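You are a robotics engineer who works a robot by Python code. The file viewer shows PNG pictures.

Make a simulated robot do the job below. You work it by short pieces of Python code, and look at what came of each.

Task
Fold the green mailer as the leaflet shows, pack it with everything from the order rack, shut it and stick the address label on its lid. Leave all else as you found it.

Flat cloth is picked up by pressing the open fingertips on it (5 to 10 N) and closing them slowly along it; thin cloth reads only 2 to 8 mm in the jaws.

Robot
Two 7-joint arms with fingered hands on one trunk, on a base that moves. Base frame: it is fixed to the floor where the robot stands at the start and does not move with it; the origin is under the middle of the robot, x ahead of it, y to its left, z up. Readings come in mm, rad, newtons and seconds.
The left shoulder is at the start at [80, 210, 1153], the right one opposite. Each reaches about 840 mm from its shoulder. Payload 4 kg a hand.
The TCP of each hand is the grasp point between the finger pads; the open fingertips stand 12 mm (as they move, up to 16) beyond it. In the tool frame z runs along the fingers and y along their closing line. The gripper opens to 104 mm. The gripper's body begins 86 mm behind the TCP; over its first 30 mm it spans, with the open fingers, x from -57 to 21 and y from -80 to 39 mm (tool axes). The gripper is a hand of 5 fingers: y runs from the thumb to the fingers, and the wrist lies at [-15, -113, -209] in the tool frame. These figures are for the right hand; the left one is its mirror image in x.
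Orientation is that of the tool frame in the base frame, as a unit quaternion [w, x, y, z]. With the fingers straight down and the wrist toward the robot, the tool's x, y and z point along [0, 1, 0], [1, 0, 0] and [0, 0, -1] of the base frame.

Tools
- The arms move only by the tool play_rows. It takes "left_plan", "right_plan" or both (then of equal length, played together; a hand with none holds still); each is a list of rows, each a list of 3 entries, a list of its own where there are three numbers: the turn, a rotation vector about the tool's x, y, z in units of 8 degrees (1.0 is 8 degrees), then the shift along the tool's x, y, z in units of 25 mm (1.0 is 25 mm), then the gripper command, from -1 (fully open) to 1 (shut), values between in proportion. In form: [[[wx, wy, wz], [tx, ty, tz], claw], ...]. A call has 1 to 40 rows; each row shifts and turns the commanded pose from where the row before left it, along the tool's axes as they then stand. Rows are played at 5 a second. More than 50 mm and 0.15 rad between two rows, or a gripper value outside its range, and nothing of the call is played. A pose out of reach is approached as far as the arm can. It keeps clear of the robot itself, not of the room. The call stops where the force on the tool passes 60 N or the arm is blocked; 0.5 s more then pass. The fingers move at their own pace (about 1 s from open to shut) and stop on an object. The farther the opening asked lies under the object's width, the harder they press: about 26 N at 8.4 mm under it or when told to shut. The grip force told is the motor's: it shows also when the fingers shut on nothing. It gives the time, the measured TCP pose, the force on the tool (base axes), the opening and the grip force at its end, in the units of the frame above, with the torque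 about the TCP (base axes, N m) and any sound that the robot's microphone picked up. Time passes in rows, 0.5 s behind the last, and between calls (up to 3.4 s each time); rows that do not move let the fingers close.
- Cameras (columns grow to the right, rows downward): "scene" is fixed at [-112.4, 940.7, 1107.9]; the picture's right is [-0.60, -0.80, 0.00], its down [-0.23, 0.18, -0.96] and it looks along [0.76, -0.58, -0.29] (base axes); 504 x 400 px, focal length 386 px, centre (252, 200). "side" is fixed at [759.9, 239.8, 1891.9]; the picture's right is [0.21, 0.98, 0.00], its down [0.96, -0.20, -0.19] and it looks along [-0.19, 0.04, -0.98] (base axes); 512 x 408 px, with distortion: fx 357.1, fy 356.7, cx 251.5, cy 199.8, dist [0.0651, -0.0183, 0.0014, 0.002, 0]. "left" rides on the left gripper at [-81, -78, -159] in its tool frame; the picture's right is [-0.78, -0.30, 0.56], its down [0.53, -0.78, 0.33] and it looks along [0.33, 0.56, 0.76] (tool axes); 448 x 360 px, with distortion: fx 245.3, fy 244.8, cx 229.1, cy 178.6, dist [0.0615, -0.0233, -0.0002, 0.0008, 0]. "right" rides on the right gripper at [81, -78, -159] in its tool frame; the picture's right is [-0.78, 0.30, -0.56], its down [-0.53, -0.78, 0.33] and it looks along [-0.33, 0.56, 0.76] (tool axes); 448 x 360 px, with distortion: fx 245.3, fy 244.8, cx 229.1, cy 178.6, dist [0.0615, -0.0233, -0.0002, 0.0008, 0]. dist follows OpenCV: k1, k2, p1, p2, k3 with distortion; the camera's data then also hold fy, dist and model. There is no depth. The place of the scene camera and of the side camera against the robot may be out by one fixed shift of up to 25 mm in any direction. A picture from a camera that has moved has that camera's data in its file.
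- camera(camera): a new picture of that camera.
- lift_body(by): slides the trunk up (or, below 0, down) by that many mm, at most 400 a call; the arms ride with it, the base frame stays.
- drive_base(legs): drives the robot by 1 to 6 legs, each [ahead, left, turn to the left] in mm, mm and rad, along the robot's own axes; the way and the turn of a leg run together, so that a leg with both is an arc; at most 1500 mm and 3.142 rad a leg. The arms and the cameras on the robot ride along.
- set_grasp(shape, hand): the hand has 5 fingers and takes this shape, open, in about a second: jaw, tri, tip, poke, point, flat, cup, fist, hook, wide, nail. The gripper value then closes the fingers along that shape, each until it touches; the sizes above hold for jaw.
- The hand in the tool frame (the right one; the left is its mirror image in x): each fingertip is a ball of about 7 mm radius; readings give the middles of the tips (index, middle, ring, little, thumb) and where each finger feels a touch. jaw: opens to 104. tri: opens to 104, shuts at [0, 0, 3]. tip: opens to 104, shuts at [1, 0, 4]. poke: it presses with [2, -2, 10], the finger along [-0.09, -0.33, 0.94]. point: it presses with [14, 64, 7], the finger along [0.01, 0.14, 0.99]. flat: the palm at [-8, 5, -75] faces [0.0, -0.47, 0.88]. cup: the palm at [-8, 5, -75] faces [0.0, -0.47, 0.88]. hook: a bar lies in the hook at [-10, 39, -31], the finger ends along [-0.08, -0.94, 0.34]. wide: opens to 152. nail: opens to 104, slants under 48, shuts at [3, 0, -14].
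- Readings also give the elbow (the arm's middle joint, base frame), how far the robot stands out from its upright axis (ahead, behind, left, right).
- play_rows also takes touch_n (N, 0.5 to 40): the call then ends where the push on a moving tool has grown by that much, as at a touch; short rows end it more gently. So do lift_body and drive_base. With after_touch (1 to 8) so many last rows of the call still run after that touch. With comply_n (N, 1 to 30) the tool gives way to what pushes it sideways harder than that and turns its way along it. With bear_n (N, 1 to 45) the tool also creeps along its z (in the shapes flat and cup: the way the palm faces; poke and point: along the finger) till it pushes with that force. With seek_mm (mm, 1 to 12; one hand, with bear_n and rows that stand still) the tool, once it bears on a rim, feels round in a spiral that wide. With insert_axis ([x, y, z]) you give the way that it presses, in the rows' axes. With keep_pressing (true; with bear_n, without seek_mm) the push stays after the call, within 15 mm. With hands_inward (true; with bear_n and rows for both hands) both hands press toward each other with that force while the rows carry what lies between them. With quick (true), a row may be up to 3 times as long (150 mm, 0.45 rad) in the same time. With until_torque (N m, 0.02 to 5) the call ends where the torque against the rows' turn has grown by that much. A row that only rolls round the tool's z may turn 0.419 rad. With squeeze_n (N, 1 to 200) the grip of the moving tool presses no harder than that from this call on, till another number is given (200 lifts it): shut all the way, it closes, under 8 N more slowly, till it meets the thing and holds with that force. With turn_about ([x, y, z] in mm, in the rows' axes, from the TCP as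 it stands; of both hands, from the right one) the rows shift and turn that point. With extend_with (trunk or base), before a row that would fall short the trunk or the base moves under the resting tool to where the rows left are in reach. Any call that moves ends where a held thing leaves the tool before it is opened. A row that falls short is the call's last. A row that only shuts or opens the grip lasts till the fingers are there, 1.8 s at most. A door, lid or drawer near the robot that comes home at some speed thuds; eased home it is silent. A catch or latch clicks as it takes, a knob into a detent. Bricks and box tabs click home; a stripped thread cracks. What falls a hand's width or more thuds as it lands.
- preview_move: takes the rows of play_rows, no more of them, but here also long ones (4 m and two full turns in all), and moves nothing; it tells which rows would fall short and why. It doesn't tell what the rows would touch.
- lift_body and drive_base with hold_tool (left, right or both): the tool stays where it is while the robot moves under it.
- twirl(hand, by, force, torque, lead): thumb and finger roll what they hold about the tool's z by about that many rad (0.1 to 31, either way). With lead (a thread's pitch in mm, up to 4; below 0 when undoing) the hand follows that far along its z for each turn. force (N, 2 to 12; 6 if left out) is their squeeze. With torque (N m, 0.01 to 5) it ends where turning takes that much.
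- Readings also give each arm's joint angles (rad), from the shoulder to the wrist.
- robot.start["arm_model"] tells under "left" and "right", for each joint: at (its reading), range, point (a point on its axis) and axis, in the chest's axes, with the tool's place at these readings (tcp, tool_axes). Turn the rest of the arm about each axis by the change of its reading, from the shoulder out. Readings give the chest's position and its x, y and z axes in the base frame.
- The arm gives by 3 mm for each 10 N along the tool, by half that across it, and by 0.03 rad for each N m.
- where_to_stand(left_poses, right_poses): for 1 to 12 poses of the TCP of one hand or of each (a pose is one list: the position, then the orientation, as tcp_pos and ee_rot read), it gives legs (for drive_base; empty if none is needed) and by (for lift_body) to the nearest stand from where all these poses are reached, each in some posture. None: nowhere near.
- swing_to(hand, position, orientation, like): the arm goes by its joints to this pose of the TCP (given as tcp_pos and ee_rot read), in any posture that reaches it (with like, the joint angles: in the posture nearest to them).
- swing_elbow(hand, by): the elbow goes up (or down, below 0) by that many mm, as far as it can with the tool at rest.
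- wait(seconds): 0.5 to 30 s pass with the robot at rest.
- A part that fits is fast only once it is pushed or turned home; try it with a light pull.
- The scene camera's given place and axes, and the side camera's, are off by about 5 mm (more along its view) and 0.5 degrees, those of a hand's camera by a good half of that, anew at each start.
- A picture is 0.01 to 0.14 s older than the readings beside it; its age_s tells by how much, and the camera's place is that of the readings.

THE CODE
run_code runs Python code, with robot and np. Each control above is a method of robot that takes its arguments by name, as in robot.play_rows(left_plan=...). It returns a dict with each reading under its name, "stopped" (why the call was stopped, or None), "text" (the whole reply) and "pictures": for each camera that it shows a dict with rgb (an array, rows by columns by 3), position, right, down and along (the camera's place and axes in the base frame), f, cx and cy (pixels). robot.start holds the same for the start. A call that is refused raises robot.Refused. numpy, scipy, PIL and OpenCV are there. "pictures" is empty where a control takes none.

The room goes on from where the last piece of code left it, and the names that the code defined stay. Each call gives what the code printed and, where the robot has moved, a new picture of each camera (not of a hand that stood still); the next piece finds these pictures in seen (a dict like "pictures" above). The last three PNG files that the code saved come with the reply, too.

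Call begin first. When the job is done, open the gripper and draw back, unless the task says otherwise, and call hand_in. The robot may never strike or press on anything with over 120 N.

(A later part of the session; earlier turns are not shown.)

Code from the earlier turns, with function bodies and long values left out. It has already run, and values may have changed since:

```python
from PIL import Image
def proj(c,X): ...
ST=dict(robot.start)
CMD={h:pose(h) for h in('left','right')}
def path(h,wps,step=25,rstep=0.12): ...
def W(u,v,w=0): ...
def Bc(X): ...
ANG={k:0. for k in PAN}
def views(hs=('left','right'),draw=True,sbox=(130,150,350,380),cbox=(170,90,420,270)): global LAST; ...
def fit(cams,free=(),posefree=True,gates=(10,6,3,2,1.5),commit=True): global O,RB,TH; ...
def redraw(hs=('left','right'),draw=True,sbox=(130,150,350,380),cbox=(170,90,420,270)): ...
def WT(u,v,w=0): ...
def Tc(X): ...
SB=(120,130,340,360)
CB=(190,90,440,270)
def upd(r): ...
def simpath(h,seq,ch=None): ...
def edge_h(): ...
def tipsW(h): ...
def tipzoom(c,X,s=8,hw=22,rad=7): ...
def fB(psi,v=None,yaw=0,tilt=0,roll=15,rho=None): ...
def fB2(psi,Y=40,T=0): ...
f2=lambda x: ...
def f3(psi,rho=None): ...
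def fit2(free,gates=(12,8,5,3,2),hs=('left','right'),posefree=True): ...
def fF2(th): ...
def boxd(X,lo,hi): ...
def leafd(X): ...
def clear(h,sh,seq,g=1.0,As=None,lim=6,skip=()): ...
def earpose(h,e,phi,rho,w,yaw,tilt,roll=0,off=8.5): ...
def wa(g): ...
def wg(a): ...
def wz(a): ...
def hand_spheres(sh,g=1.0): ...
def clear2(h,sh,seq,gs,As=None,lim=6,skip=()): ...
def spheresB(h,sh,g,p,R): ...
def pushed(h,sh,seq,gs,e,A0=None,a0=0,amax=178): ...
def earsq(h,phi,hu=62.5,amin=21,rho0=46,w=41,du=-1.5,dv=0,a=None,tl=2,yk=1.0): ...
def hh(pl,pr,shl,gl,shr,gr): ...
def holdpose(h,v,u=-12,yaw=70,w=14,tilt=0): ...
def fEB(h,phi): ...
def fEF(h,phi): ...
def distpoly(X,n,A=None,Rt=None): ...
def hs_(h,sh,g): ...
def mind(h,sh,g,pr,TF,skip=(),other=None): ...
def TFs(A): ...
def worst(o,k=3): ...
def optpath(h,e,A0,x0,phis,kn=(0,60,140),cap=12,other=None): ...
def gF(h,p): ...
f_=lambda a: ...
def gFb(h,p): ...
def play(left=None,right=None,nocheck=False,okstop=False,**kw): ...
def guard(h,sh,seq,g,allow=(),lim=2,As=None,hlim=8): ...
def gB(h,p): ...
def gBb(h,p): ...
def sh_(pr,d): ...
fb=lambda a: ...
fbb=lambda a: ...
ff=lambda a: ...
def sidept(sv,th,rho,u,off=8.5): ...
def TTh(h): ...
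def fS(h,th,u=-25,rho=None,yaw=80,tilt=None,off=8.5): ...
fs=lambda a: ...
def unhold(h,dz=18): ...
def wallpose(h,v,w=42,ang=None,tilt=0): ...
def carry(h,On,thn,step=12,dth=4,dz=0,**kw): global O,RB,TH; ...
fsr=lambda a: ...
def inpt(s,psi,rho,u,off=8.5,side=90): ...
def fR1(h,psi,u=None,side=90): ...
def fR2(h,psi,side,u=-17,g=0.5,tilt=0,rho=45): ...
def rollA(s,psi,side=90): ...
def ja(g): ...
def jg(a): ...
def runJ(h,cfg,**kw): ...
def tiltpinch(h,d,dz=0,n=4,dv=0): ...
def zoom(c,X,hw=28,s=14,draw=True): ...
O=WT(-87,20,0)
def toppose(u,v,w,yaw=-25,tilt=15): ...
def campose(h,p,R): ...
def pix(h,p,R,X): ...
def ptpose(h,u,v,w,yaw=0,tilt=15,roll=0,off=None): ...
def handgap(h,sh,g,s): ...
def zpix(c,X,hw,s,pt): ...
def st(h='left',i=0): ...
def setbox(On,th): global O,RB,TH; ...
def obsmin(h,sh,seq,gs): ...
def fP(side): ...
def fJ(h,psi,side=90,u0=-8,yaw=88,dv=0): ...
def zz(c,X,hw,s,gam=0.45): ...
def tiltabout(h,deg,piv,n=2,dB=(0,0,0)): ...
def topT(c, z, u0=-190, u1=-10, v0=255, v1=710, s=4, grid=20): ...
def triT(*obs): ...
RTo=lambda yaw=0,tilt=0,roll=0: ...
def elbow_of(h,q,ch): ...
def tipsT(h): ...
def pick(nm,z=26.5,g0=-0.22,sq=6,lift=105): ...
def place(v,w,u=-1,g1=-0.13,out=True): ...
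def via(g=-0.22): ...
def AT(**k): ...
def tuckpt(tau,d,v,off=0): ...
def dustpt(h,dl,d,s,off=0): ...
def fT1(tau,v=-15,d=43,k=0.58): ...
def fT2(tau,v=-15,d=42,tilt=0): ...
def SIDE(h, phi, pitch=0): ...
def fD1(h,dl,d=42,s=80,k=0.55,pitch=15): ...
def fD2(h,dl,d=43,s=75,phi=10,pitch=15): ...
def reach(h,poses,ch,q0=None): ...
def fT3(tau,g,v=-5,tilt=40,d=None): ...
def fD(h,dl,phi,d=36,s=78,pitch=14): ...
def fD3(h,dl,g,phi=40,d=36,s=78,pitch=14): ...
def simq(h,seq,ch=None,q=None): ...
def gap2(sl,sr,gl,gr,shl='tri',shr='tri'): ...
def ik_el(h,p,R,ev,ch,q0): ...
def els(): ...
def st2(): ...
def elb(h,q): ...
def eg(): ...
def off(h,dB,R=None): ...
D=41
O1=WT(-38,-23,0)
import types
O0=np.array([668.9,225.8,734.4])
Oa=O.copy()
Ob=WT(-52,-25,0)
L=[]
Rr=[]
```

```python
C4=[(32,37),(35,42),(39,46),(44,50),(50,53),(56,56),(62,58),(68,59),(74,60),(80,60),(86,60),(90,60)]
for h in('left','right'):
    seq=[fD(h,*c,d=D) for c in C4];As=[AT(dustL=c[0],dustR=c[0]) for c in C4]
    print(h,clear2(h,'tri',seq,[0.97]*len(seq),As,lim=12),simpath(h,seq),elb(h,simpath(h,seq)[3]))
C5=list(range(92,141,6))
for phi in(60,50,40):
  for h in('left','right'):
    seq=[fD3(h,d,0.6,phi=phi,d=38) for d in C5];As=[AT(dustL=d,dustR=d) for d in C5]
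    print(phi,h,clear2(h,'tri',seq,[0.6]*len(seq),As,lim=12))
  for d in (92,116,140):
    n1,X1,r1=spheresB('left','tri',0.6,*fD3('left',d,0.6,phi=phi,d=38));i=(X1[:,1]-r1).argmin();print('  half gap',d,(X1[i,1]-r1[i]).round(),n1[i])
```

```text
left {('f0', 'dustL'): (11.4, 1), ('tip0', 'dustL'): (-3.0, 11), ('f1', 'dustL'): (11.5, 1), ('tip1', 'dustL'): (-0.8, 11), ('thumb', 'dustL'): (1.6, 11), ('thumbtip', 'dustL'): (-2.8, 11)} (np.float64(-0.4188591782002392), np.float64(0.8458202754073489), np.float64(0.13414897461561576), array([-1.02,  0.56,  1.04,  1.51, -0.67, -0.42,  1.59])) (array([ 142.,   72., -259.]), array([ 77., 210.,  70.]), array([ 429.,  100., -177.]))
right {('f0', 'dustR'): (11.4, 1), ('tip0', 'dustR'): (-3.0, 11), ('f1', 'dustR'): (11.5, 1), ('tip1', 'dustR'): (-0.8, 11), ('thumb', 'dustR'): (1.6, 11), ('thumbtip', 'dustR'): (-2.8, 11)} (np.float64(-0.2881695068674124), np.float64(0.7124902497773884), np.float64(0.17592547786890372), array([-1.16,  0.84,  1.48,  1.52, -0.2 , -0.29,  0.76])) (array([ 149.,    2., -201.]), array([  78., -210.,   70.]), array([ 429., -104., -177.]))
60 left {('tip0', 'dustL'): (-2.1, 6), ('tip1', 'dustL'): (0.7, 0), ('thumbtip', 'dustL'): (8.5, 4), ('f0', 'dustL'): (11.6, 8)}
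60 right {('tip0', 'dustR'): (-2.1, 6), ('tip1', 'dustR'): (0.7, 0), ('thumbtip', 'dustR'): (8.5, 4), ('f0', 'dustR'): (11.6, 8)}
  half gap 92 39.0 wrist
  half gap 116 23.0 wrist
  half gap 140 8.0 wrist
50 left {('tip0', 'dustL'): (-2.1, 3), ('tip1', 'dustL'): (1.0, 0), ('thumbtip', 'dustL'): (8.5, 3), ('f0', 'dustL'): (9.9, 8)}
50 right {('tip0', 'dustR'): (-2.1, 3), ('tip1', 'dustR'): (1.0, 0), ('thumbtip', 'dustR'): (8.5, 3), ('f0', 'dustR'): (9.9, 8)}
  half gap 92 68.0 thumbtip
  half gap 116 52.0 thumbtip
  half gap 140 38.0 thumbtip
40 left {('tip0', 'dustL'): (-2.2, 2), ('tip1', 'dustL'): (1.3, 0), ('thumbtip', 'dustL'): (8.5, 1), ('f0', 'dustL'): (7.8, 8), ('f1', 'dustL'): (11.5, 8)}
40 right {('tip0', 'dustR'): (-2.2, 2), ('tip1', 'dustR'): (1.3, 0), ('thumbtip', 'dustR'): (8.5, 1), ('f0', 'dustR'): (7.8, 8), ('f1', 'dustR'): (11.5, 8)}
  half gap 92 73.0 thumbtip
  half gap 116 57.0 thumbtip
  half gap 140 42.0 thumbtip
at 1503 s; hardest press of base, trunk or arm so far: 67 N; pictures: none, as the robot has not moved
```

```python
def elbows_out():
    for h in('left','right'):
        e,s,w=elb(h,np.array(ST[h+'_joint angles']))
        a=(w-s)/np.linalg.norm(w-s);c0=s+a*((e-s)@a);rad=np.linalg.norm(e-c0);dn=np.array([0,0,-1.]);dn-=a*(dn@a);dn/=np.linalg.norm(dn);lo=c0+rad*dn
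        inward=(lo[1]-e[1])*(1 if h=='left' else -1);dz=e[2]-lo[2]
        print(h,'elbow',e,'lowest',lo.round(0))
        if inward>30 and dz>4: upd(robot.swing_elbow(hand=h,by=-float(dz-1)))
    eg()
elbows_out()
Ca=[(32,35),(34,38),(37,41),(40,44),(44,46),(48,47)]
r=play(left=[fD('left',*c,d=D) for c in Ca],right=[fD('right',*c,d=D) for c in Ca],quiet=True);st2();eg()
elbows_out()
Cb=[(53,49),(58,51),(63,52),(68,53),(73,54),(78,54),(83,54)]
r=play(left=[fD('left',*c,d=D) for c in Cb],right=[fD('right',*c,d=D) for c in Cb],base='cmd',quiet=True);st2();eg()
ANG.update(dustL=78,dustR=78)
views(sbox=SB,cbox=CB)
```

```text
left elbow [ 200.  170. -271.] lowest [ 192.  220. -276.]
right elbow [ 221. -108. -244.] lowest [ 194. -221. -271.]
elbows [[203.0, 168.0, -270.0], [210.0, -147.0, -266.0]] j6 -0.749 -0.805
 elbow gap 315.0
left [ 38.  127.1 144.9] [[47.1, 129.8, 151.7], [43.2, 132.5, 135.8], [35.5, 122.6, 144.7]] F [-1.1  3.6  4.5] [[-8.5, 2.7, 1.9], [9.4, 3.3, 2.0], None, None, [0.1, 0.0, 2.7]]
right [  37.  -126.6  143.5] [[45.1, -127.6, 150.9], [42.4, -131.3, 133.2], [34.6, -122.0, 143.3]] F [-0.5 -3.3 -0.2] [[9.8, 3.7, 2.7], [-9.3, 2.4, 2.8], None, None, [-0.8, -0.4, 2.0]]
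elbows [[165.0, 144.0, -277.0], [167.0, -121.0, -273.0]] j6 -0.517 -0.545
 elbow gap 265.0
left elbow [ 165.  143. -279.] lowest [ 165.  204. -285.]
right elbow [ 168. -122. -273.] lowest [ 165. -205. -285.]
elbows [[165.0, 150.0, -280.0], [166.0, -146.0, -280.0]] j6 -0.511 -0.525
 elbow gap 296.0
left [ 28.3 105.8 145.3] [[36.9, 109.7, 152.1], [32.9, 111.9, 135.9], [26.4, 99.7, 146.1]] F [-1.5  7.3  2.7] [[-7.6, 4.1, 4.3], [5.4, 4.1, 8.6], None, None, [0.4, -2.1, -1.0]]
right [  27.2 -108.6  144. ] [[35.5, -111.7, 150.7], [32.6, -114.8, 134.7], [25.6, -102.5, 143.9]] F [ 0.2 -7.6  0. ] [[7.9, 4.4, 5.3], [-6.3, 3.5, 8.7], None, None, [1.1, -2.5, 0.9]]
elbows [[146.0, 111.0, -276.0], [150.0, -113.0, -276.0]] j6 -0.464 -0.463
 elbow gap 225.0
at 1510 s; hardest press of base, trunk or arm so far: 67 N; pictures: scene, right, left, side, a.png, b.png
```

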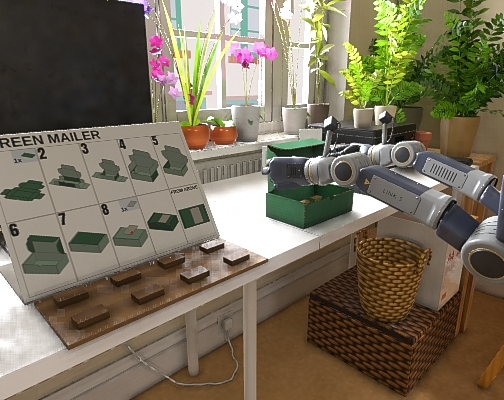

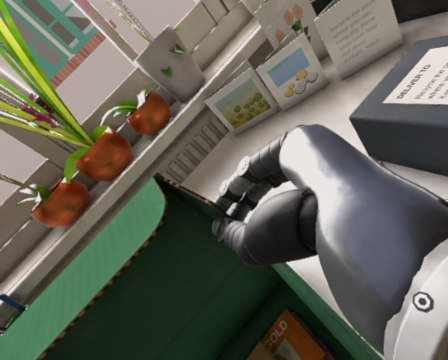

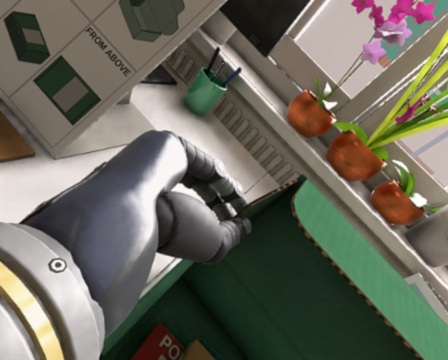

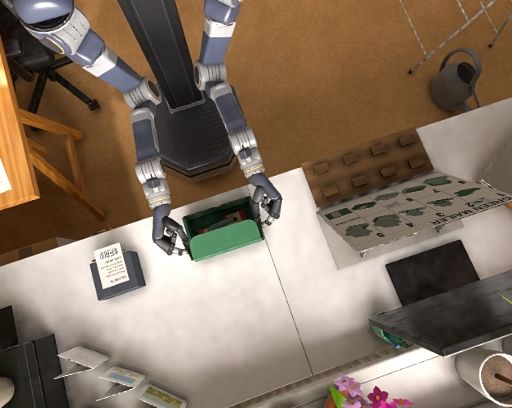

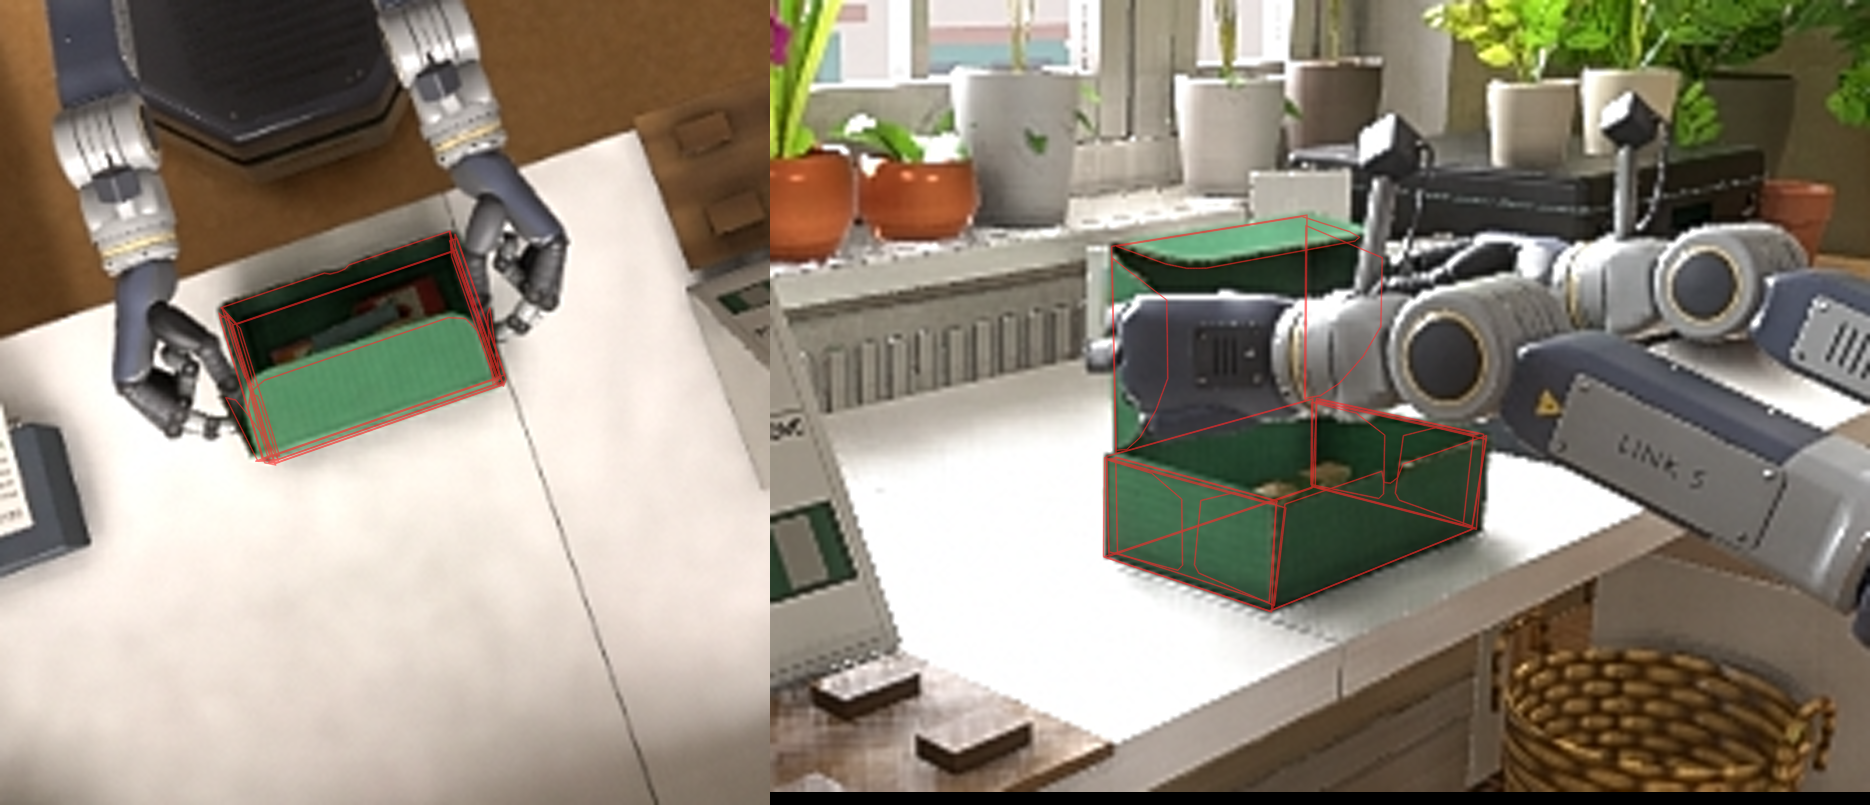

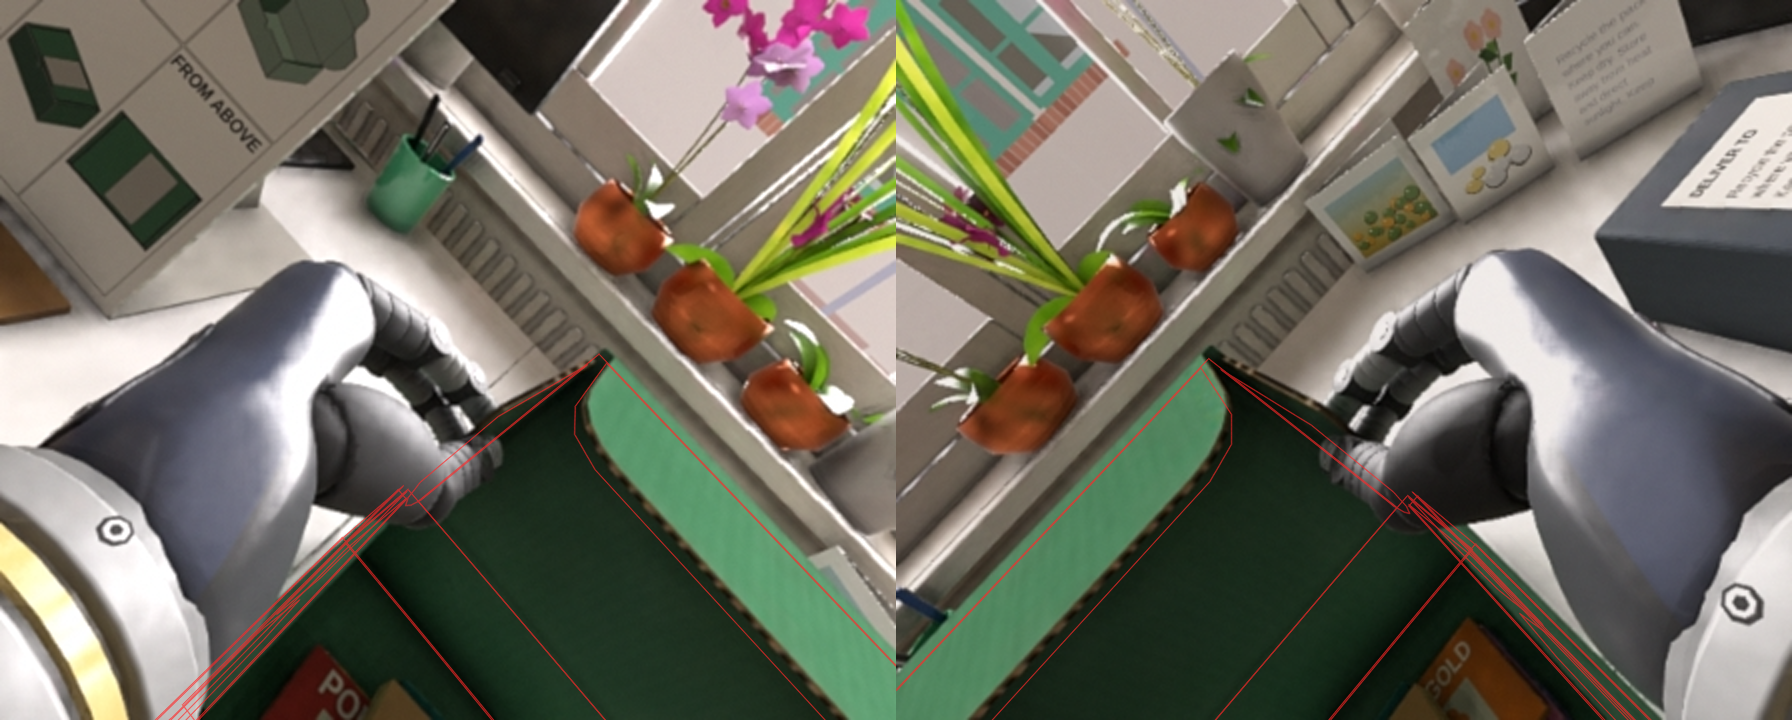

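```python
elbows_out()
ANG['lid']=0
def run3(steps,base='cmd',**kw):
    L=[fD3('left',d,g,phi=p,d=dd) for d,g,p,dd in steps];Rr=[fD3('right',d,g,phi=p,d=dd) for d,g,p,dd in steps];gs=[s[1] for s in steps]
    r=play(left=L,right=Rr,gl=gs,gr=gs,base=base,quiet=True,**kw);st2();eg();return r
print(Bc(CMD['left'][0]),Bc(fD3('left',88,1,phi=54,d=37)[0]))
r=run3([(89,1,54,37),(93,1,54,37),(95,0.86,54,37),(97,0.86,54,37),(99,0.78,53,37),(101,0.78,53,36),(103,0.70,52,36),(105,0.70,51,36),(107,0.62,50,35),(109,0.62,49,35),(109,0.62,49,35)])
ANG.update(dustL=102,dustR=102)
views(sbox=SB,cbox=CB)
```

```text
left elbow [ 146.  113. -276.] lowest [ 156.  192. -287.]
right elbow [ 146. -112. -276.] lowest [ 155. -194. -287.]
elbows [[152.0, 138.0, -284.0], [150.0, -130.0, -283.0]] j6 -0.497 -0.482
 elbow gap 268.0
[ 28.06 101.8  145.89] [ 27.46 100.69 145.78]
left [ 22.6  82.4 142.6] [[39.2, 92.5, 150.9], [34.4, 94.1, 132.8], [13.0, 67.3, 141.6]] F [0.6 2.7 0.7] [[-13.6, 20.2, 11.4], None, None, None, None]
right [ 21.4 -84.1 144.4] [[39.0, -95.5, 151.7], [33.9, -95.1, 134.7], [11.6, -68.2, 143.5]] F [-0.6 -3.   0.7] [[12.8, 19.9, 11.5], None, None, None, None]
elbows [[150.0, 145.0, -285.0], [147.0, -137.0, -287.0]] j6 -0.496 -0.492
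 elbow gap 282.0
at 1514 s; hardest press of base, trunk or arm so far: 67 N; pictures: scene, right, left, side, a.png, b.png
```

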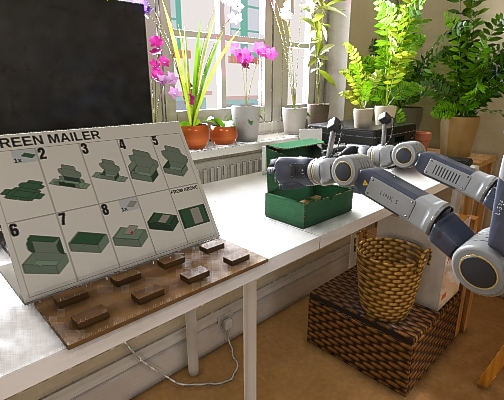

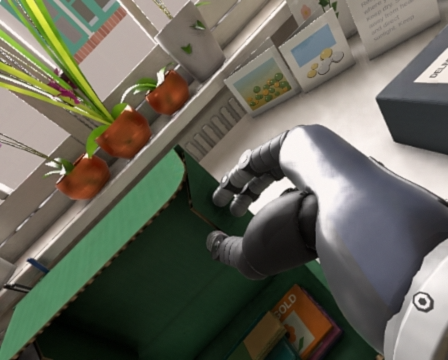

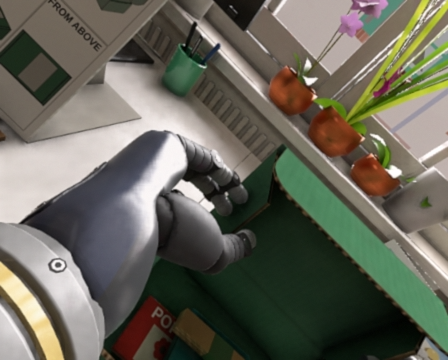

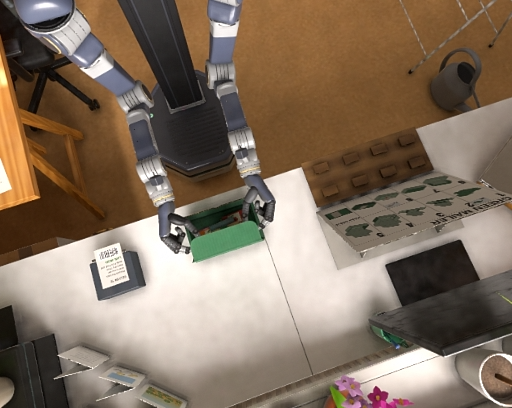

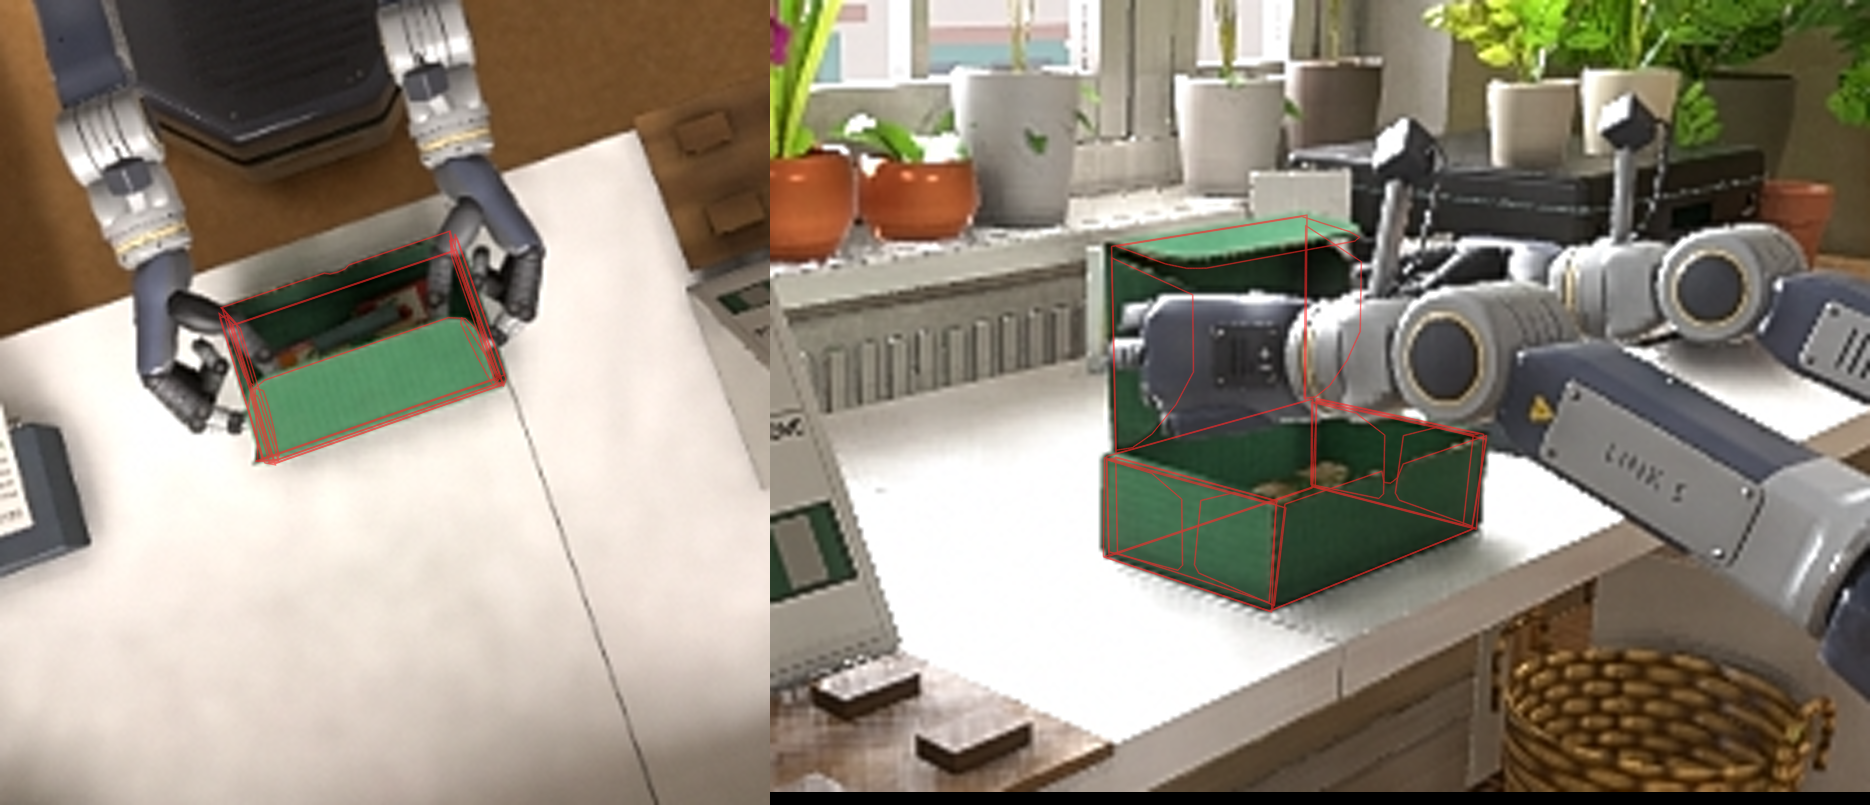

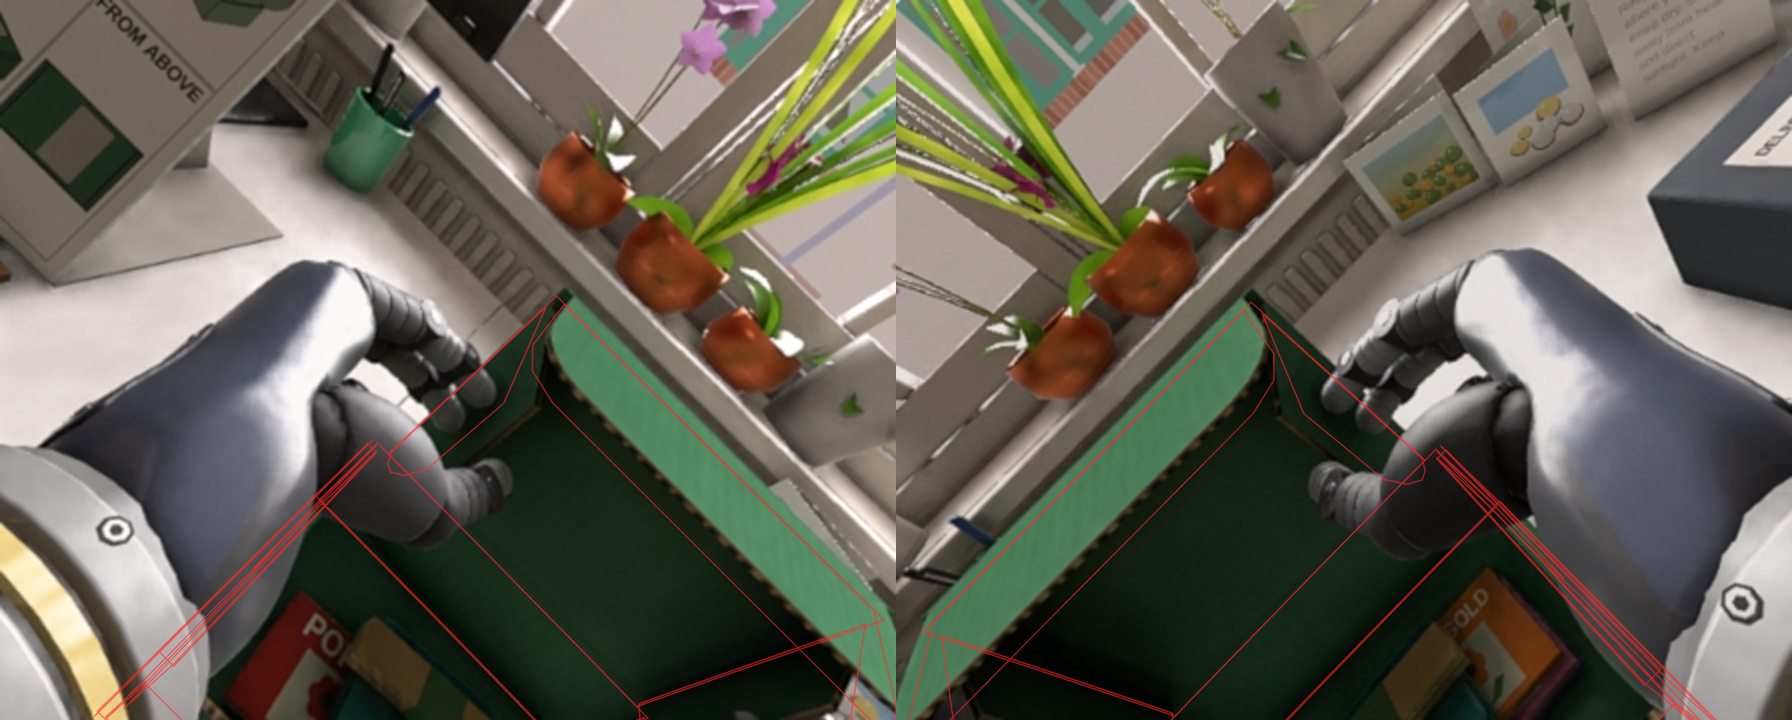

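```python
r=run3([(113,0.62,48,34),(117,0.62,47,34),(121,0.62,46,34),(125,0.62,45,33),(125,0.62,45,33)])
r=run3([(128,0.62,45,33),(131,0.62,44,33),(134,0.62,44,33),(136,0.62,44,33),(136,0.62,44,33)])
ANG.update(dustL=134,dustR=134)
views(sbox=SB,cbox=CB)
```

```text
left [ 24.3  72.9 143.2] [[40.2, 80.6, 149.8], [37.0, 83.8, 133.5], [13.7, 58.5, 142.1]] F [-0.4  1.3  0.5] [[-12.9, 17.8, 12.2], None, None, None, None]
right [ 23.7 -74.7 143.9] [[39.9, -81.0, 152.4], [37.0, -84.8, 134.3], [12.8, -59.6, 143.0]] F [-0.7 -0.1  0.9] [[12.7, 16.4, 12.4], None, None, None, None]
elbows [[154.0, 152.0, -285.0], [151.0, -149.0, -286.0]] j6 -0.492 -0.497
 elbow gap 301.0
left [ 28.   67.6 143.9] [[44.2, 76.8, 150.8], [40.9, 78.3, 134.1], [17.2, 53.4, 142.9]] F [-0.7  1.   0.6] [[-12.5, 18.7, 11.8], None, None, None, None]
right [ 26.9 -68.9 143.8] [[43.2, -76.7, 151.6], [40.4, -78.7, 134.1], [15.6, -54.1, 142.9]] F [-1.3 -2.   0.8] [[12.9, 17.8, 11.6], None, None, None, None]
elbows [[155.0, 149.0, -287.0], [156.0, -146.0, -283.0]] j6 -0.489 -0.496
 elbow gap 295.0
at 1518 s; hardest press of base, trunk or arm so far: 67 N; pictures: scene, right, left, side, a.png, b.png
```

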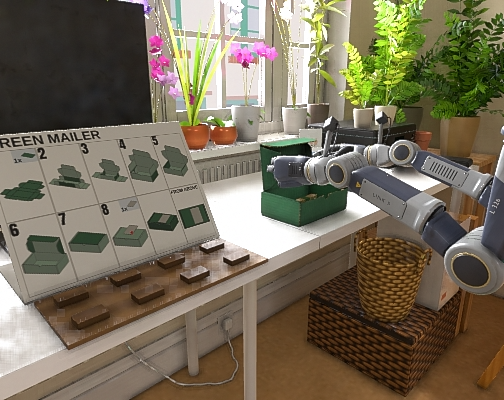

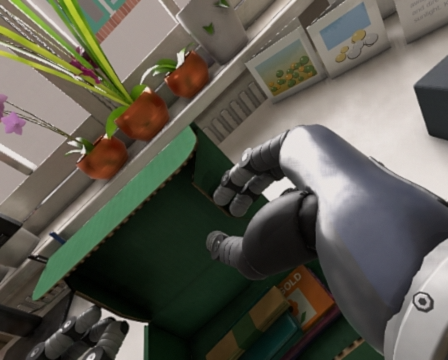

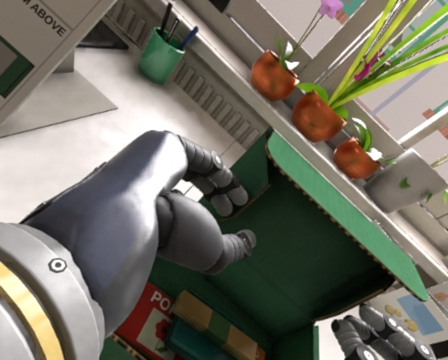

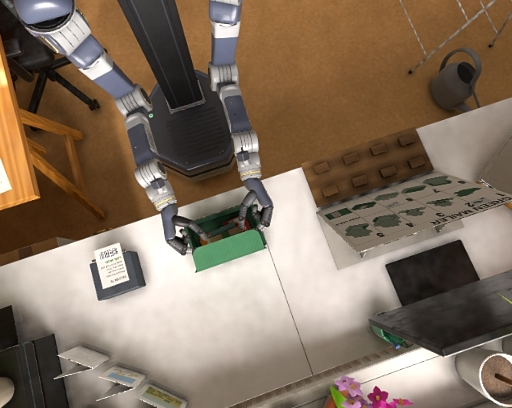

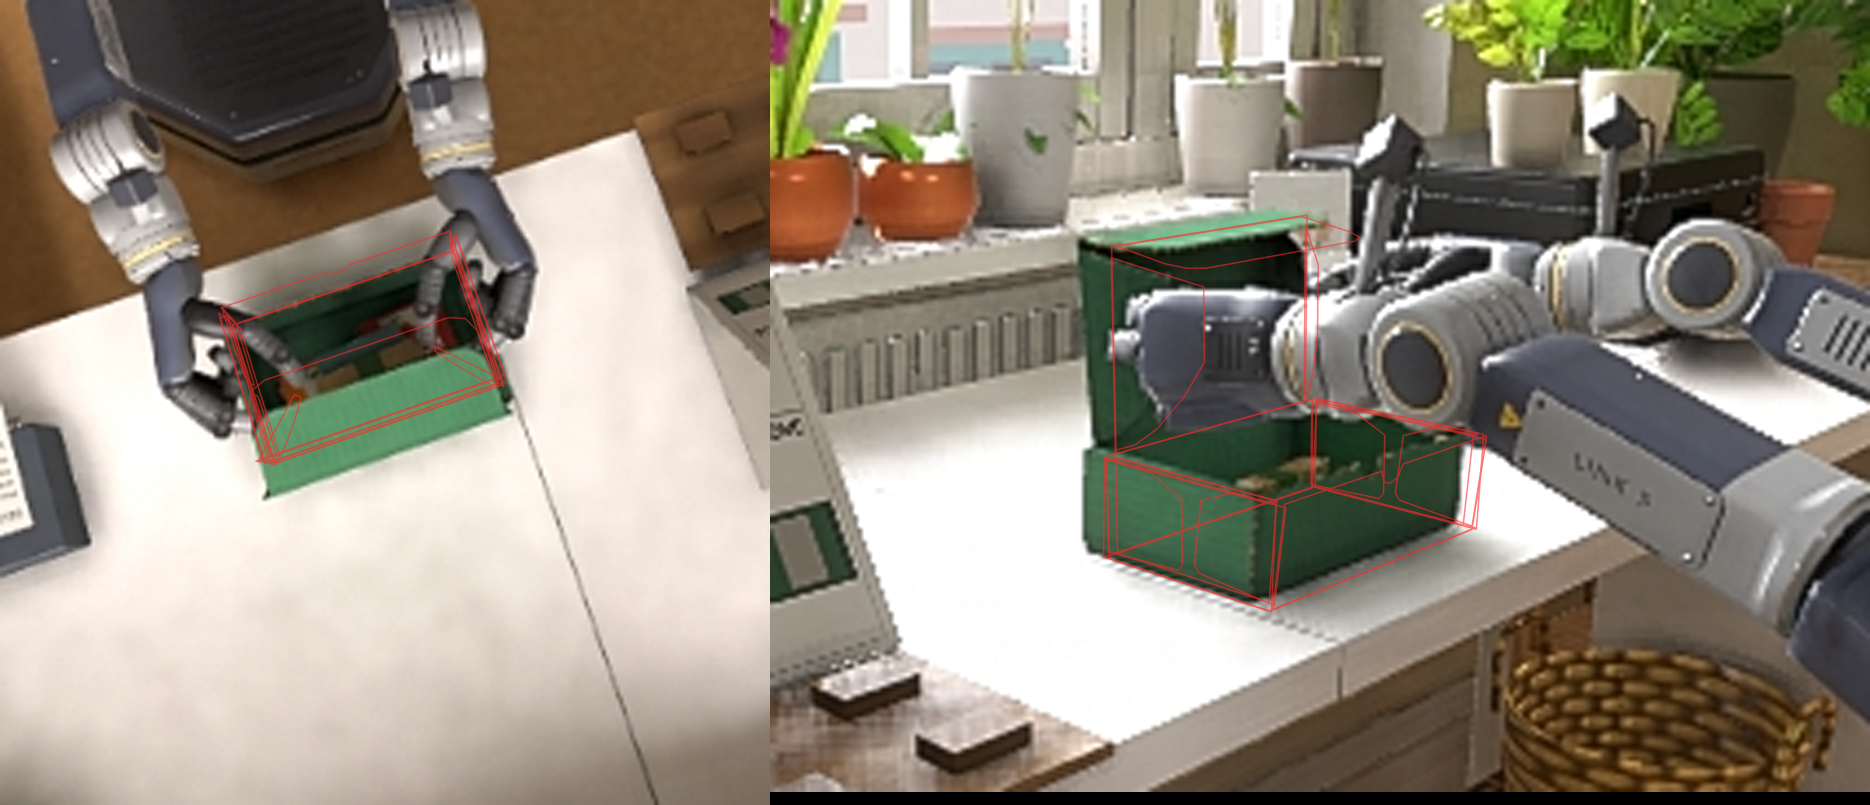

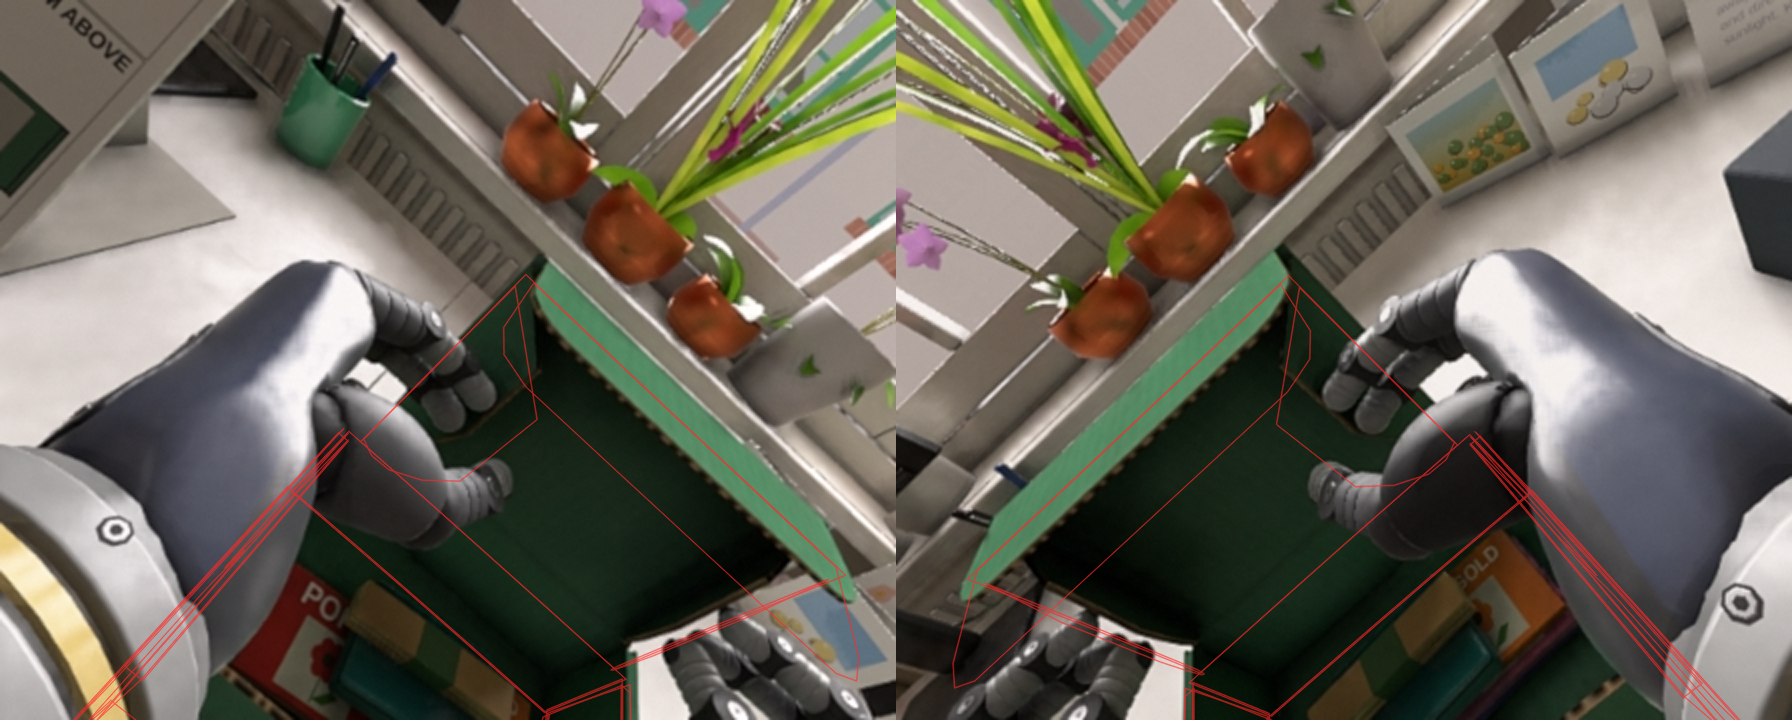

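```python
L=path('left',[off('left',(0,22,0)),off('left',(0,48,0)),off('left',(-12,66,0))],step=6);Rr=path('right',[off('right',(0,-22,0)),off('right',(0,-48,0)),off('right',(-12,-66,0))],step=6)
r=play(left=L,right=Rr,quiet=True);st2();eg()
setbox(WT(-35,-25,0),7);ANG.update(lid=-1,dustL=84,dustR=84)
views(sbox=SB,cbox=CB,draw=False)
fit([LAST['side'],LAST['scene']],('lid',),gates=(6,4,3,2,1.5));redraw(('left','right'),sbox=SB,cbox=CB);print(Tc(O))
```

```text
left [ 15.6 134.1 142.6] [[31.6, 141.7, 150.6], [28.5, 144.7, 132.8], [4.8, 119.9, 141.6]] F [-0.   0.8  0.4] None
right [  14.7 -133.9  145.2] [[31.0, -141.7, 153.0], [28.1, -143.7, 135.5], [3.4, -119.1, 144.3]] F [0.6 0.3 1.4] None
elbows [[148.0, 178.0, -290.0], [148.0, -173.0, -288.0]] j6 -0.546 -0.572
 elbow gap 350.0
fit [641.95 198.69   6.38] {'lid': -4.4} rms 0.64 [286, 283]
[-30.05 -23.63   0.  ]
at 1521 s; hardest press of base, trunk or arm so far: 67 N; pictures: scene, right, left, side, a.png, b.png
```

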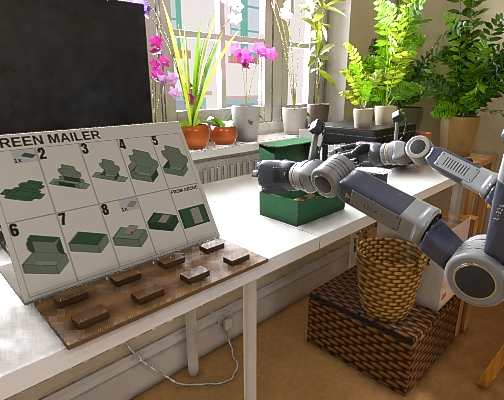

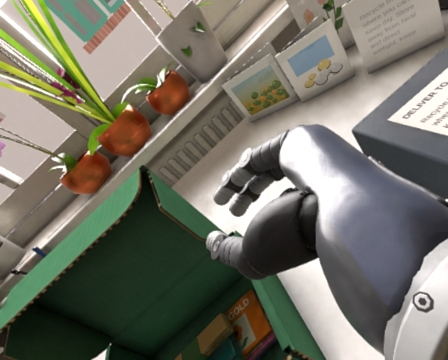

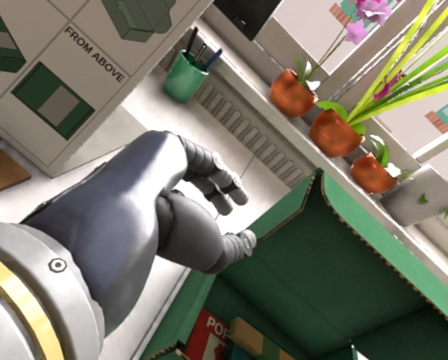

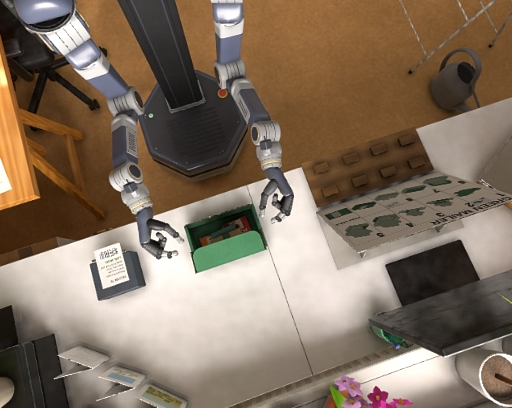

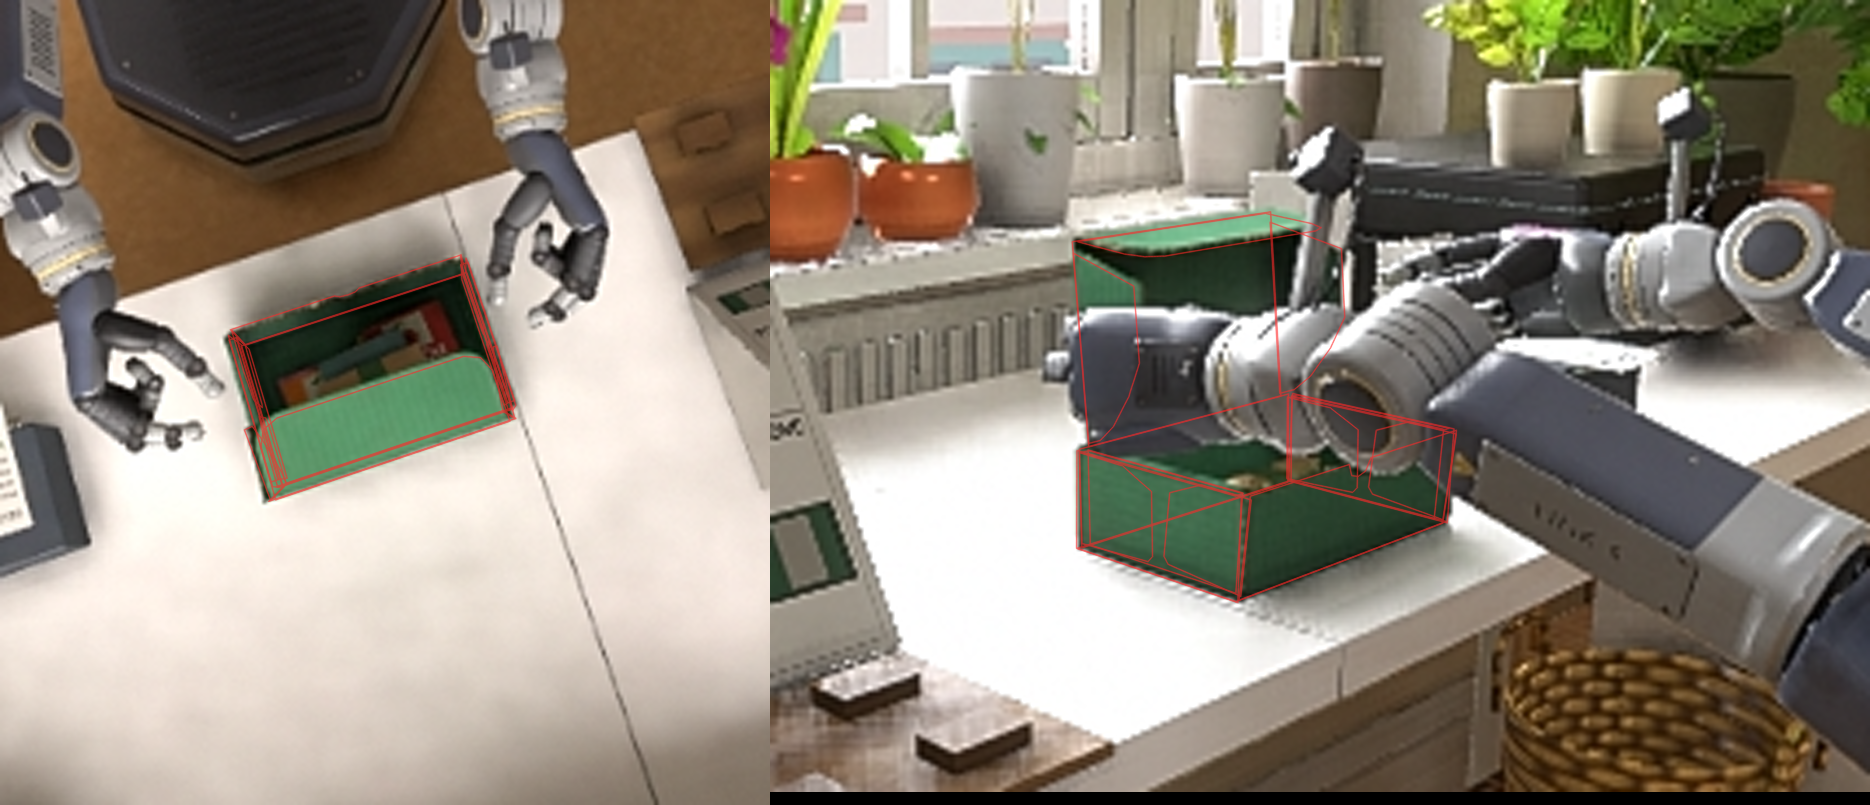

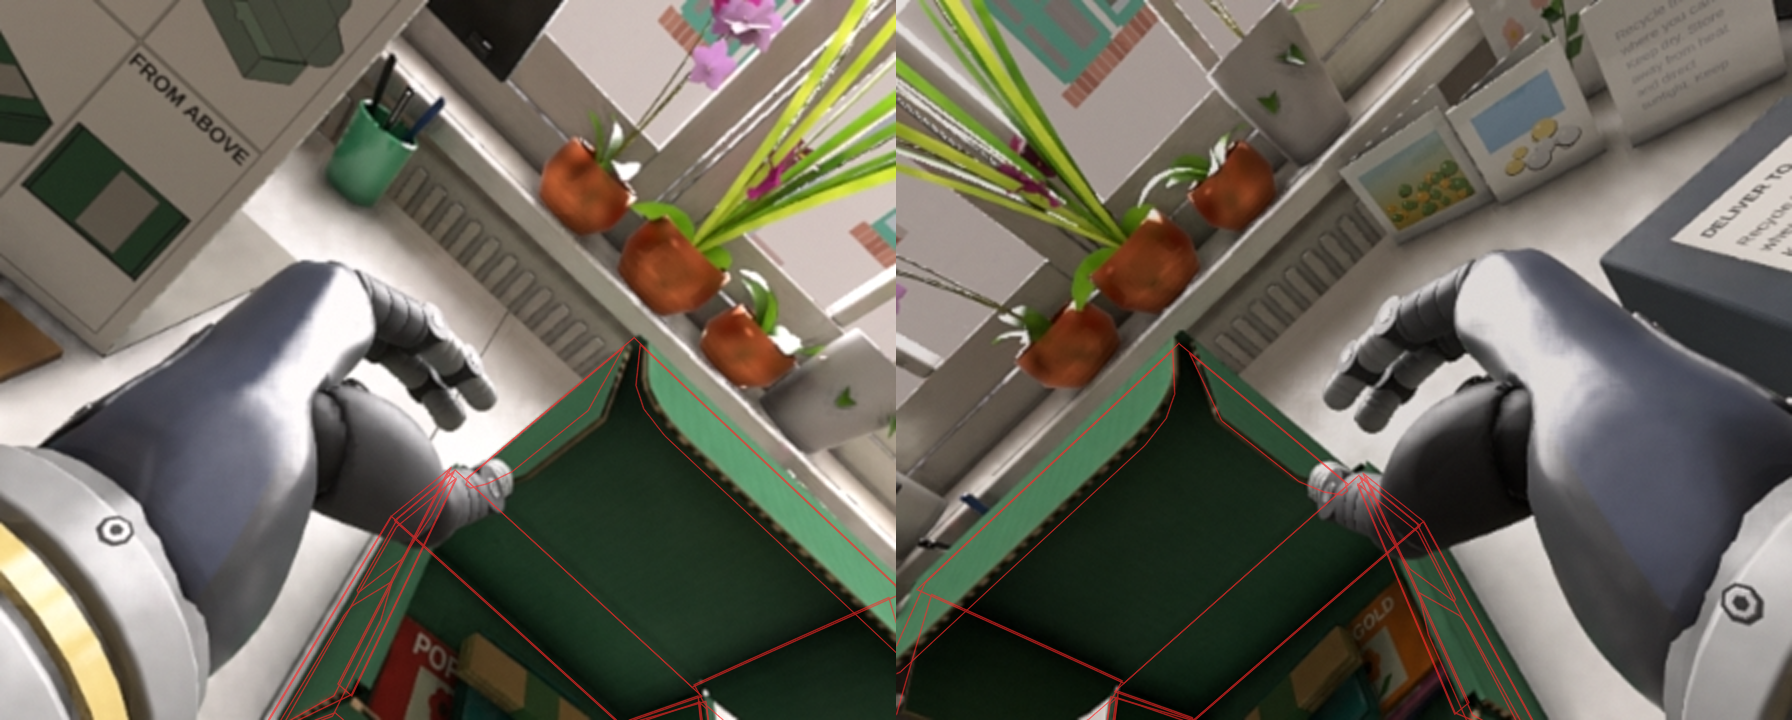

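```python
fit(list(LAST.values()),('lid',),gates=(3,2,1.5))
from PIL import ImageDraw
def flapzoom(c,h,hw=45,s=9,angs=(78,84,90,96)):
    X=W(*dustpt(h,88,35,95));px=proj(c,X);px=np.ravel(px)[:2];x0,y0=int(px[0]-hw),int(px[1]-hw)
    im=Image.fromarray((255*(c['rgb']/255.)**0.6).astype(np.uint8)).crop((x0,y0,x0+2*hw,y0+2*hw)).resize((2*hw*s,2*hw*s),Image.BICUBIC);d=ImageDraw.Draw(im)
    for a,col in zip(angs,('blue','cyan','red','yellow')):
        P=[np.ravel(proj(c,W(*dustpt(h,a,dd,ss))))[:2] for dd,ss in((0,2),(0,121),(55,102),(55,56),(43,35))]
        d.line([((p[0]-x0+.5)*s,(p[1]-y0+.5)*s) for p in P],fill=col)
    return np.array(im)
Image.fromarray(np.hstack([flapzoom(LAST[h],h) for h in('left','right')])).save('a.png')
Image.fromarray(np.hstack([flapzoom(LAST['side'],h,hw=20,s=20) for h in('left','right')])).save('b.png')
```

```text
fit [643.38 198.65   6.4 ] {'lid': -4.0} rms 0.72 [290, 294, 155, 82]
at 1521 s; hardest press of base, trunk or arm so far: 67 N; pictures: a.png, b.png
```

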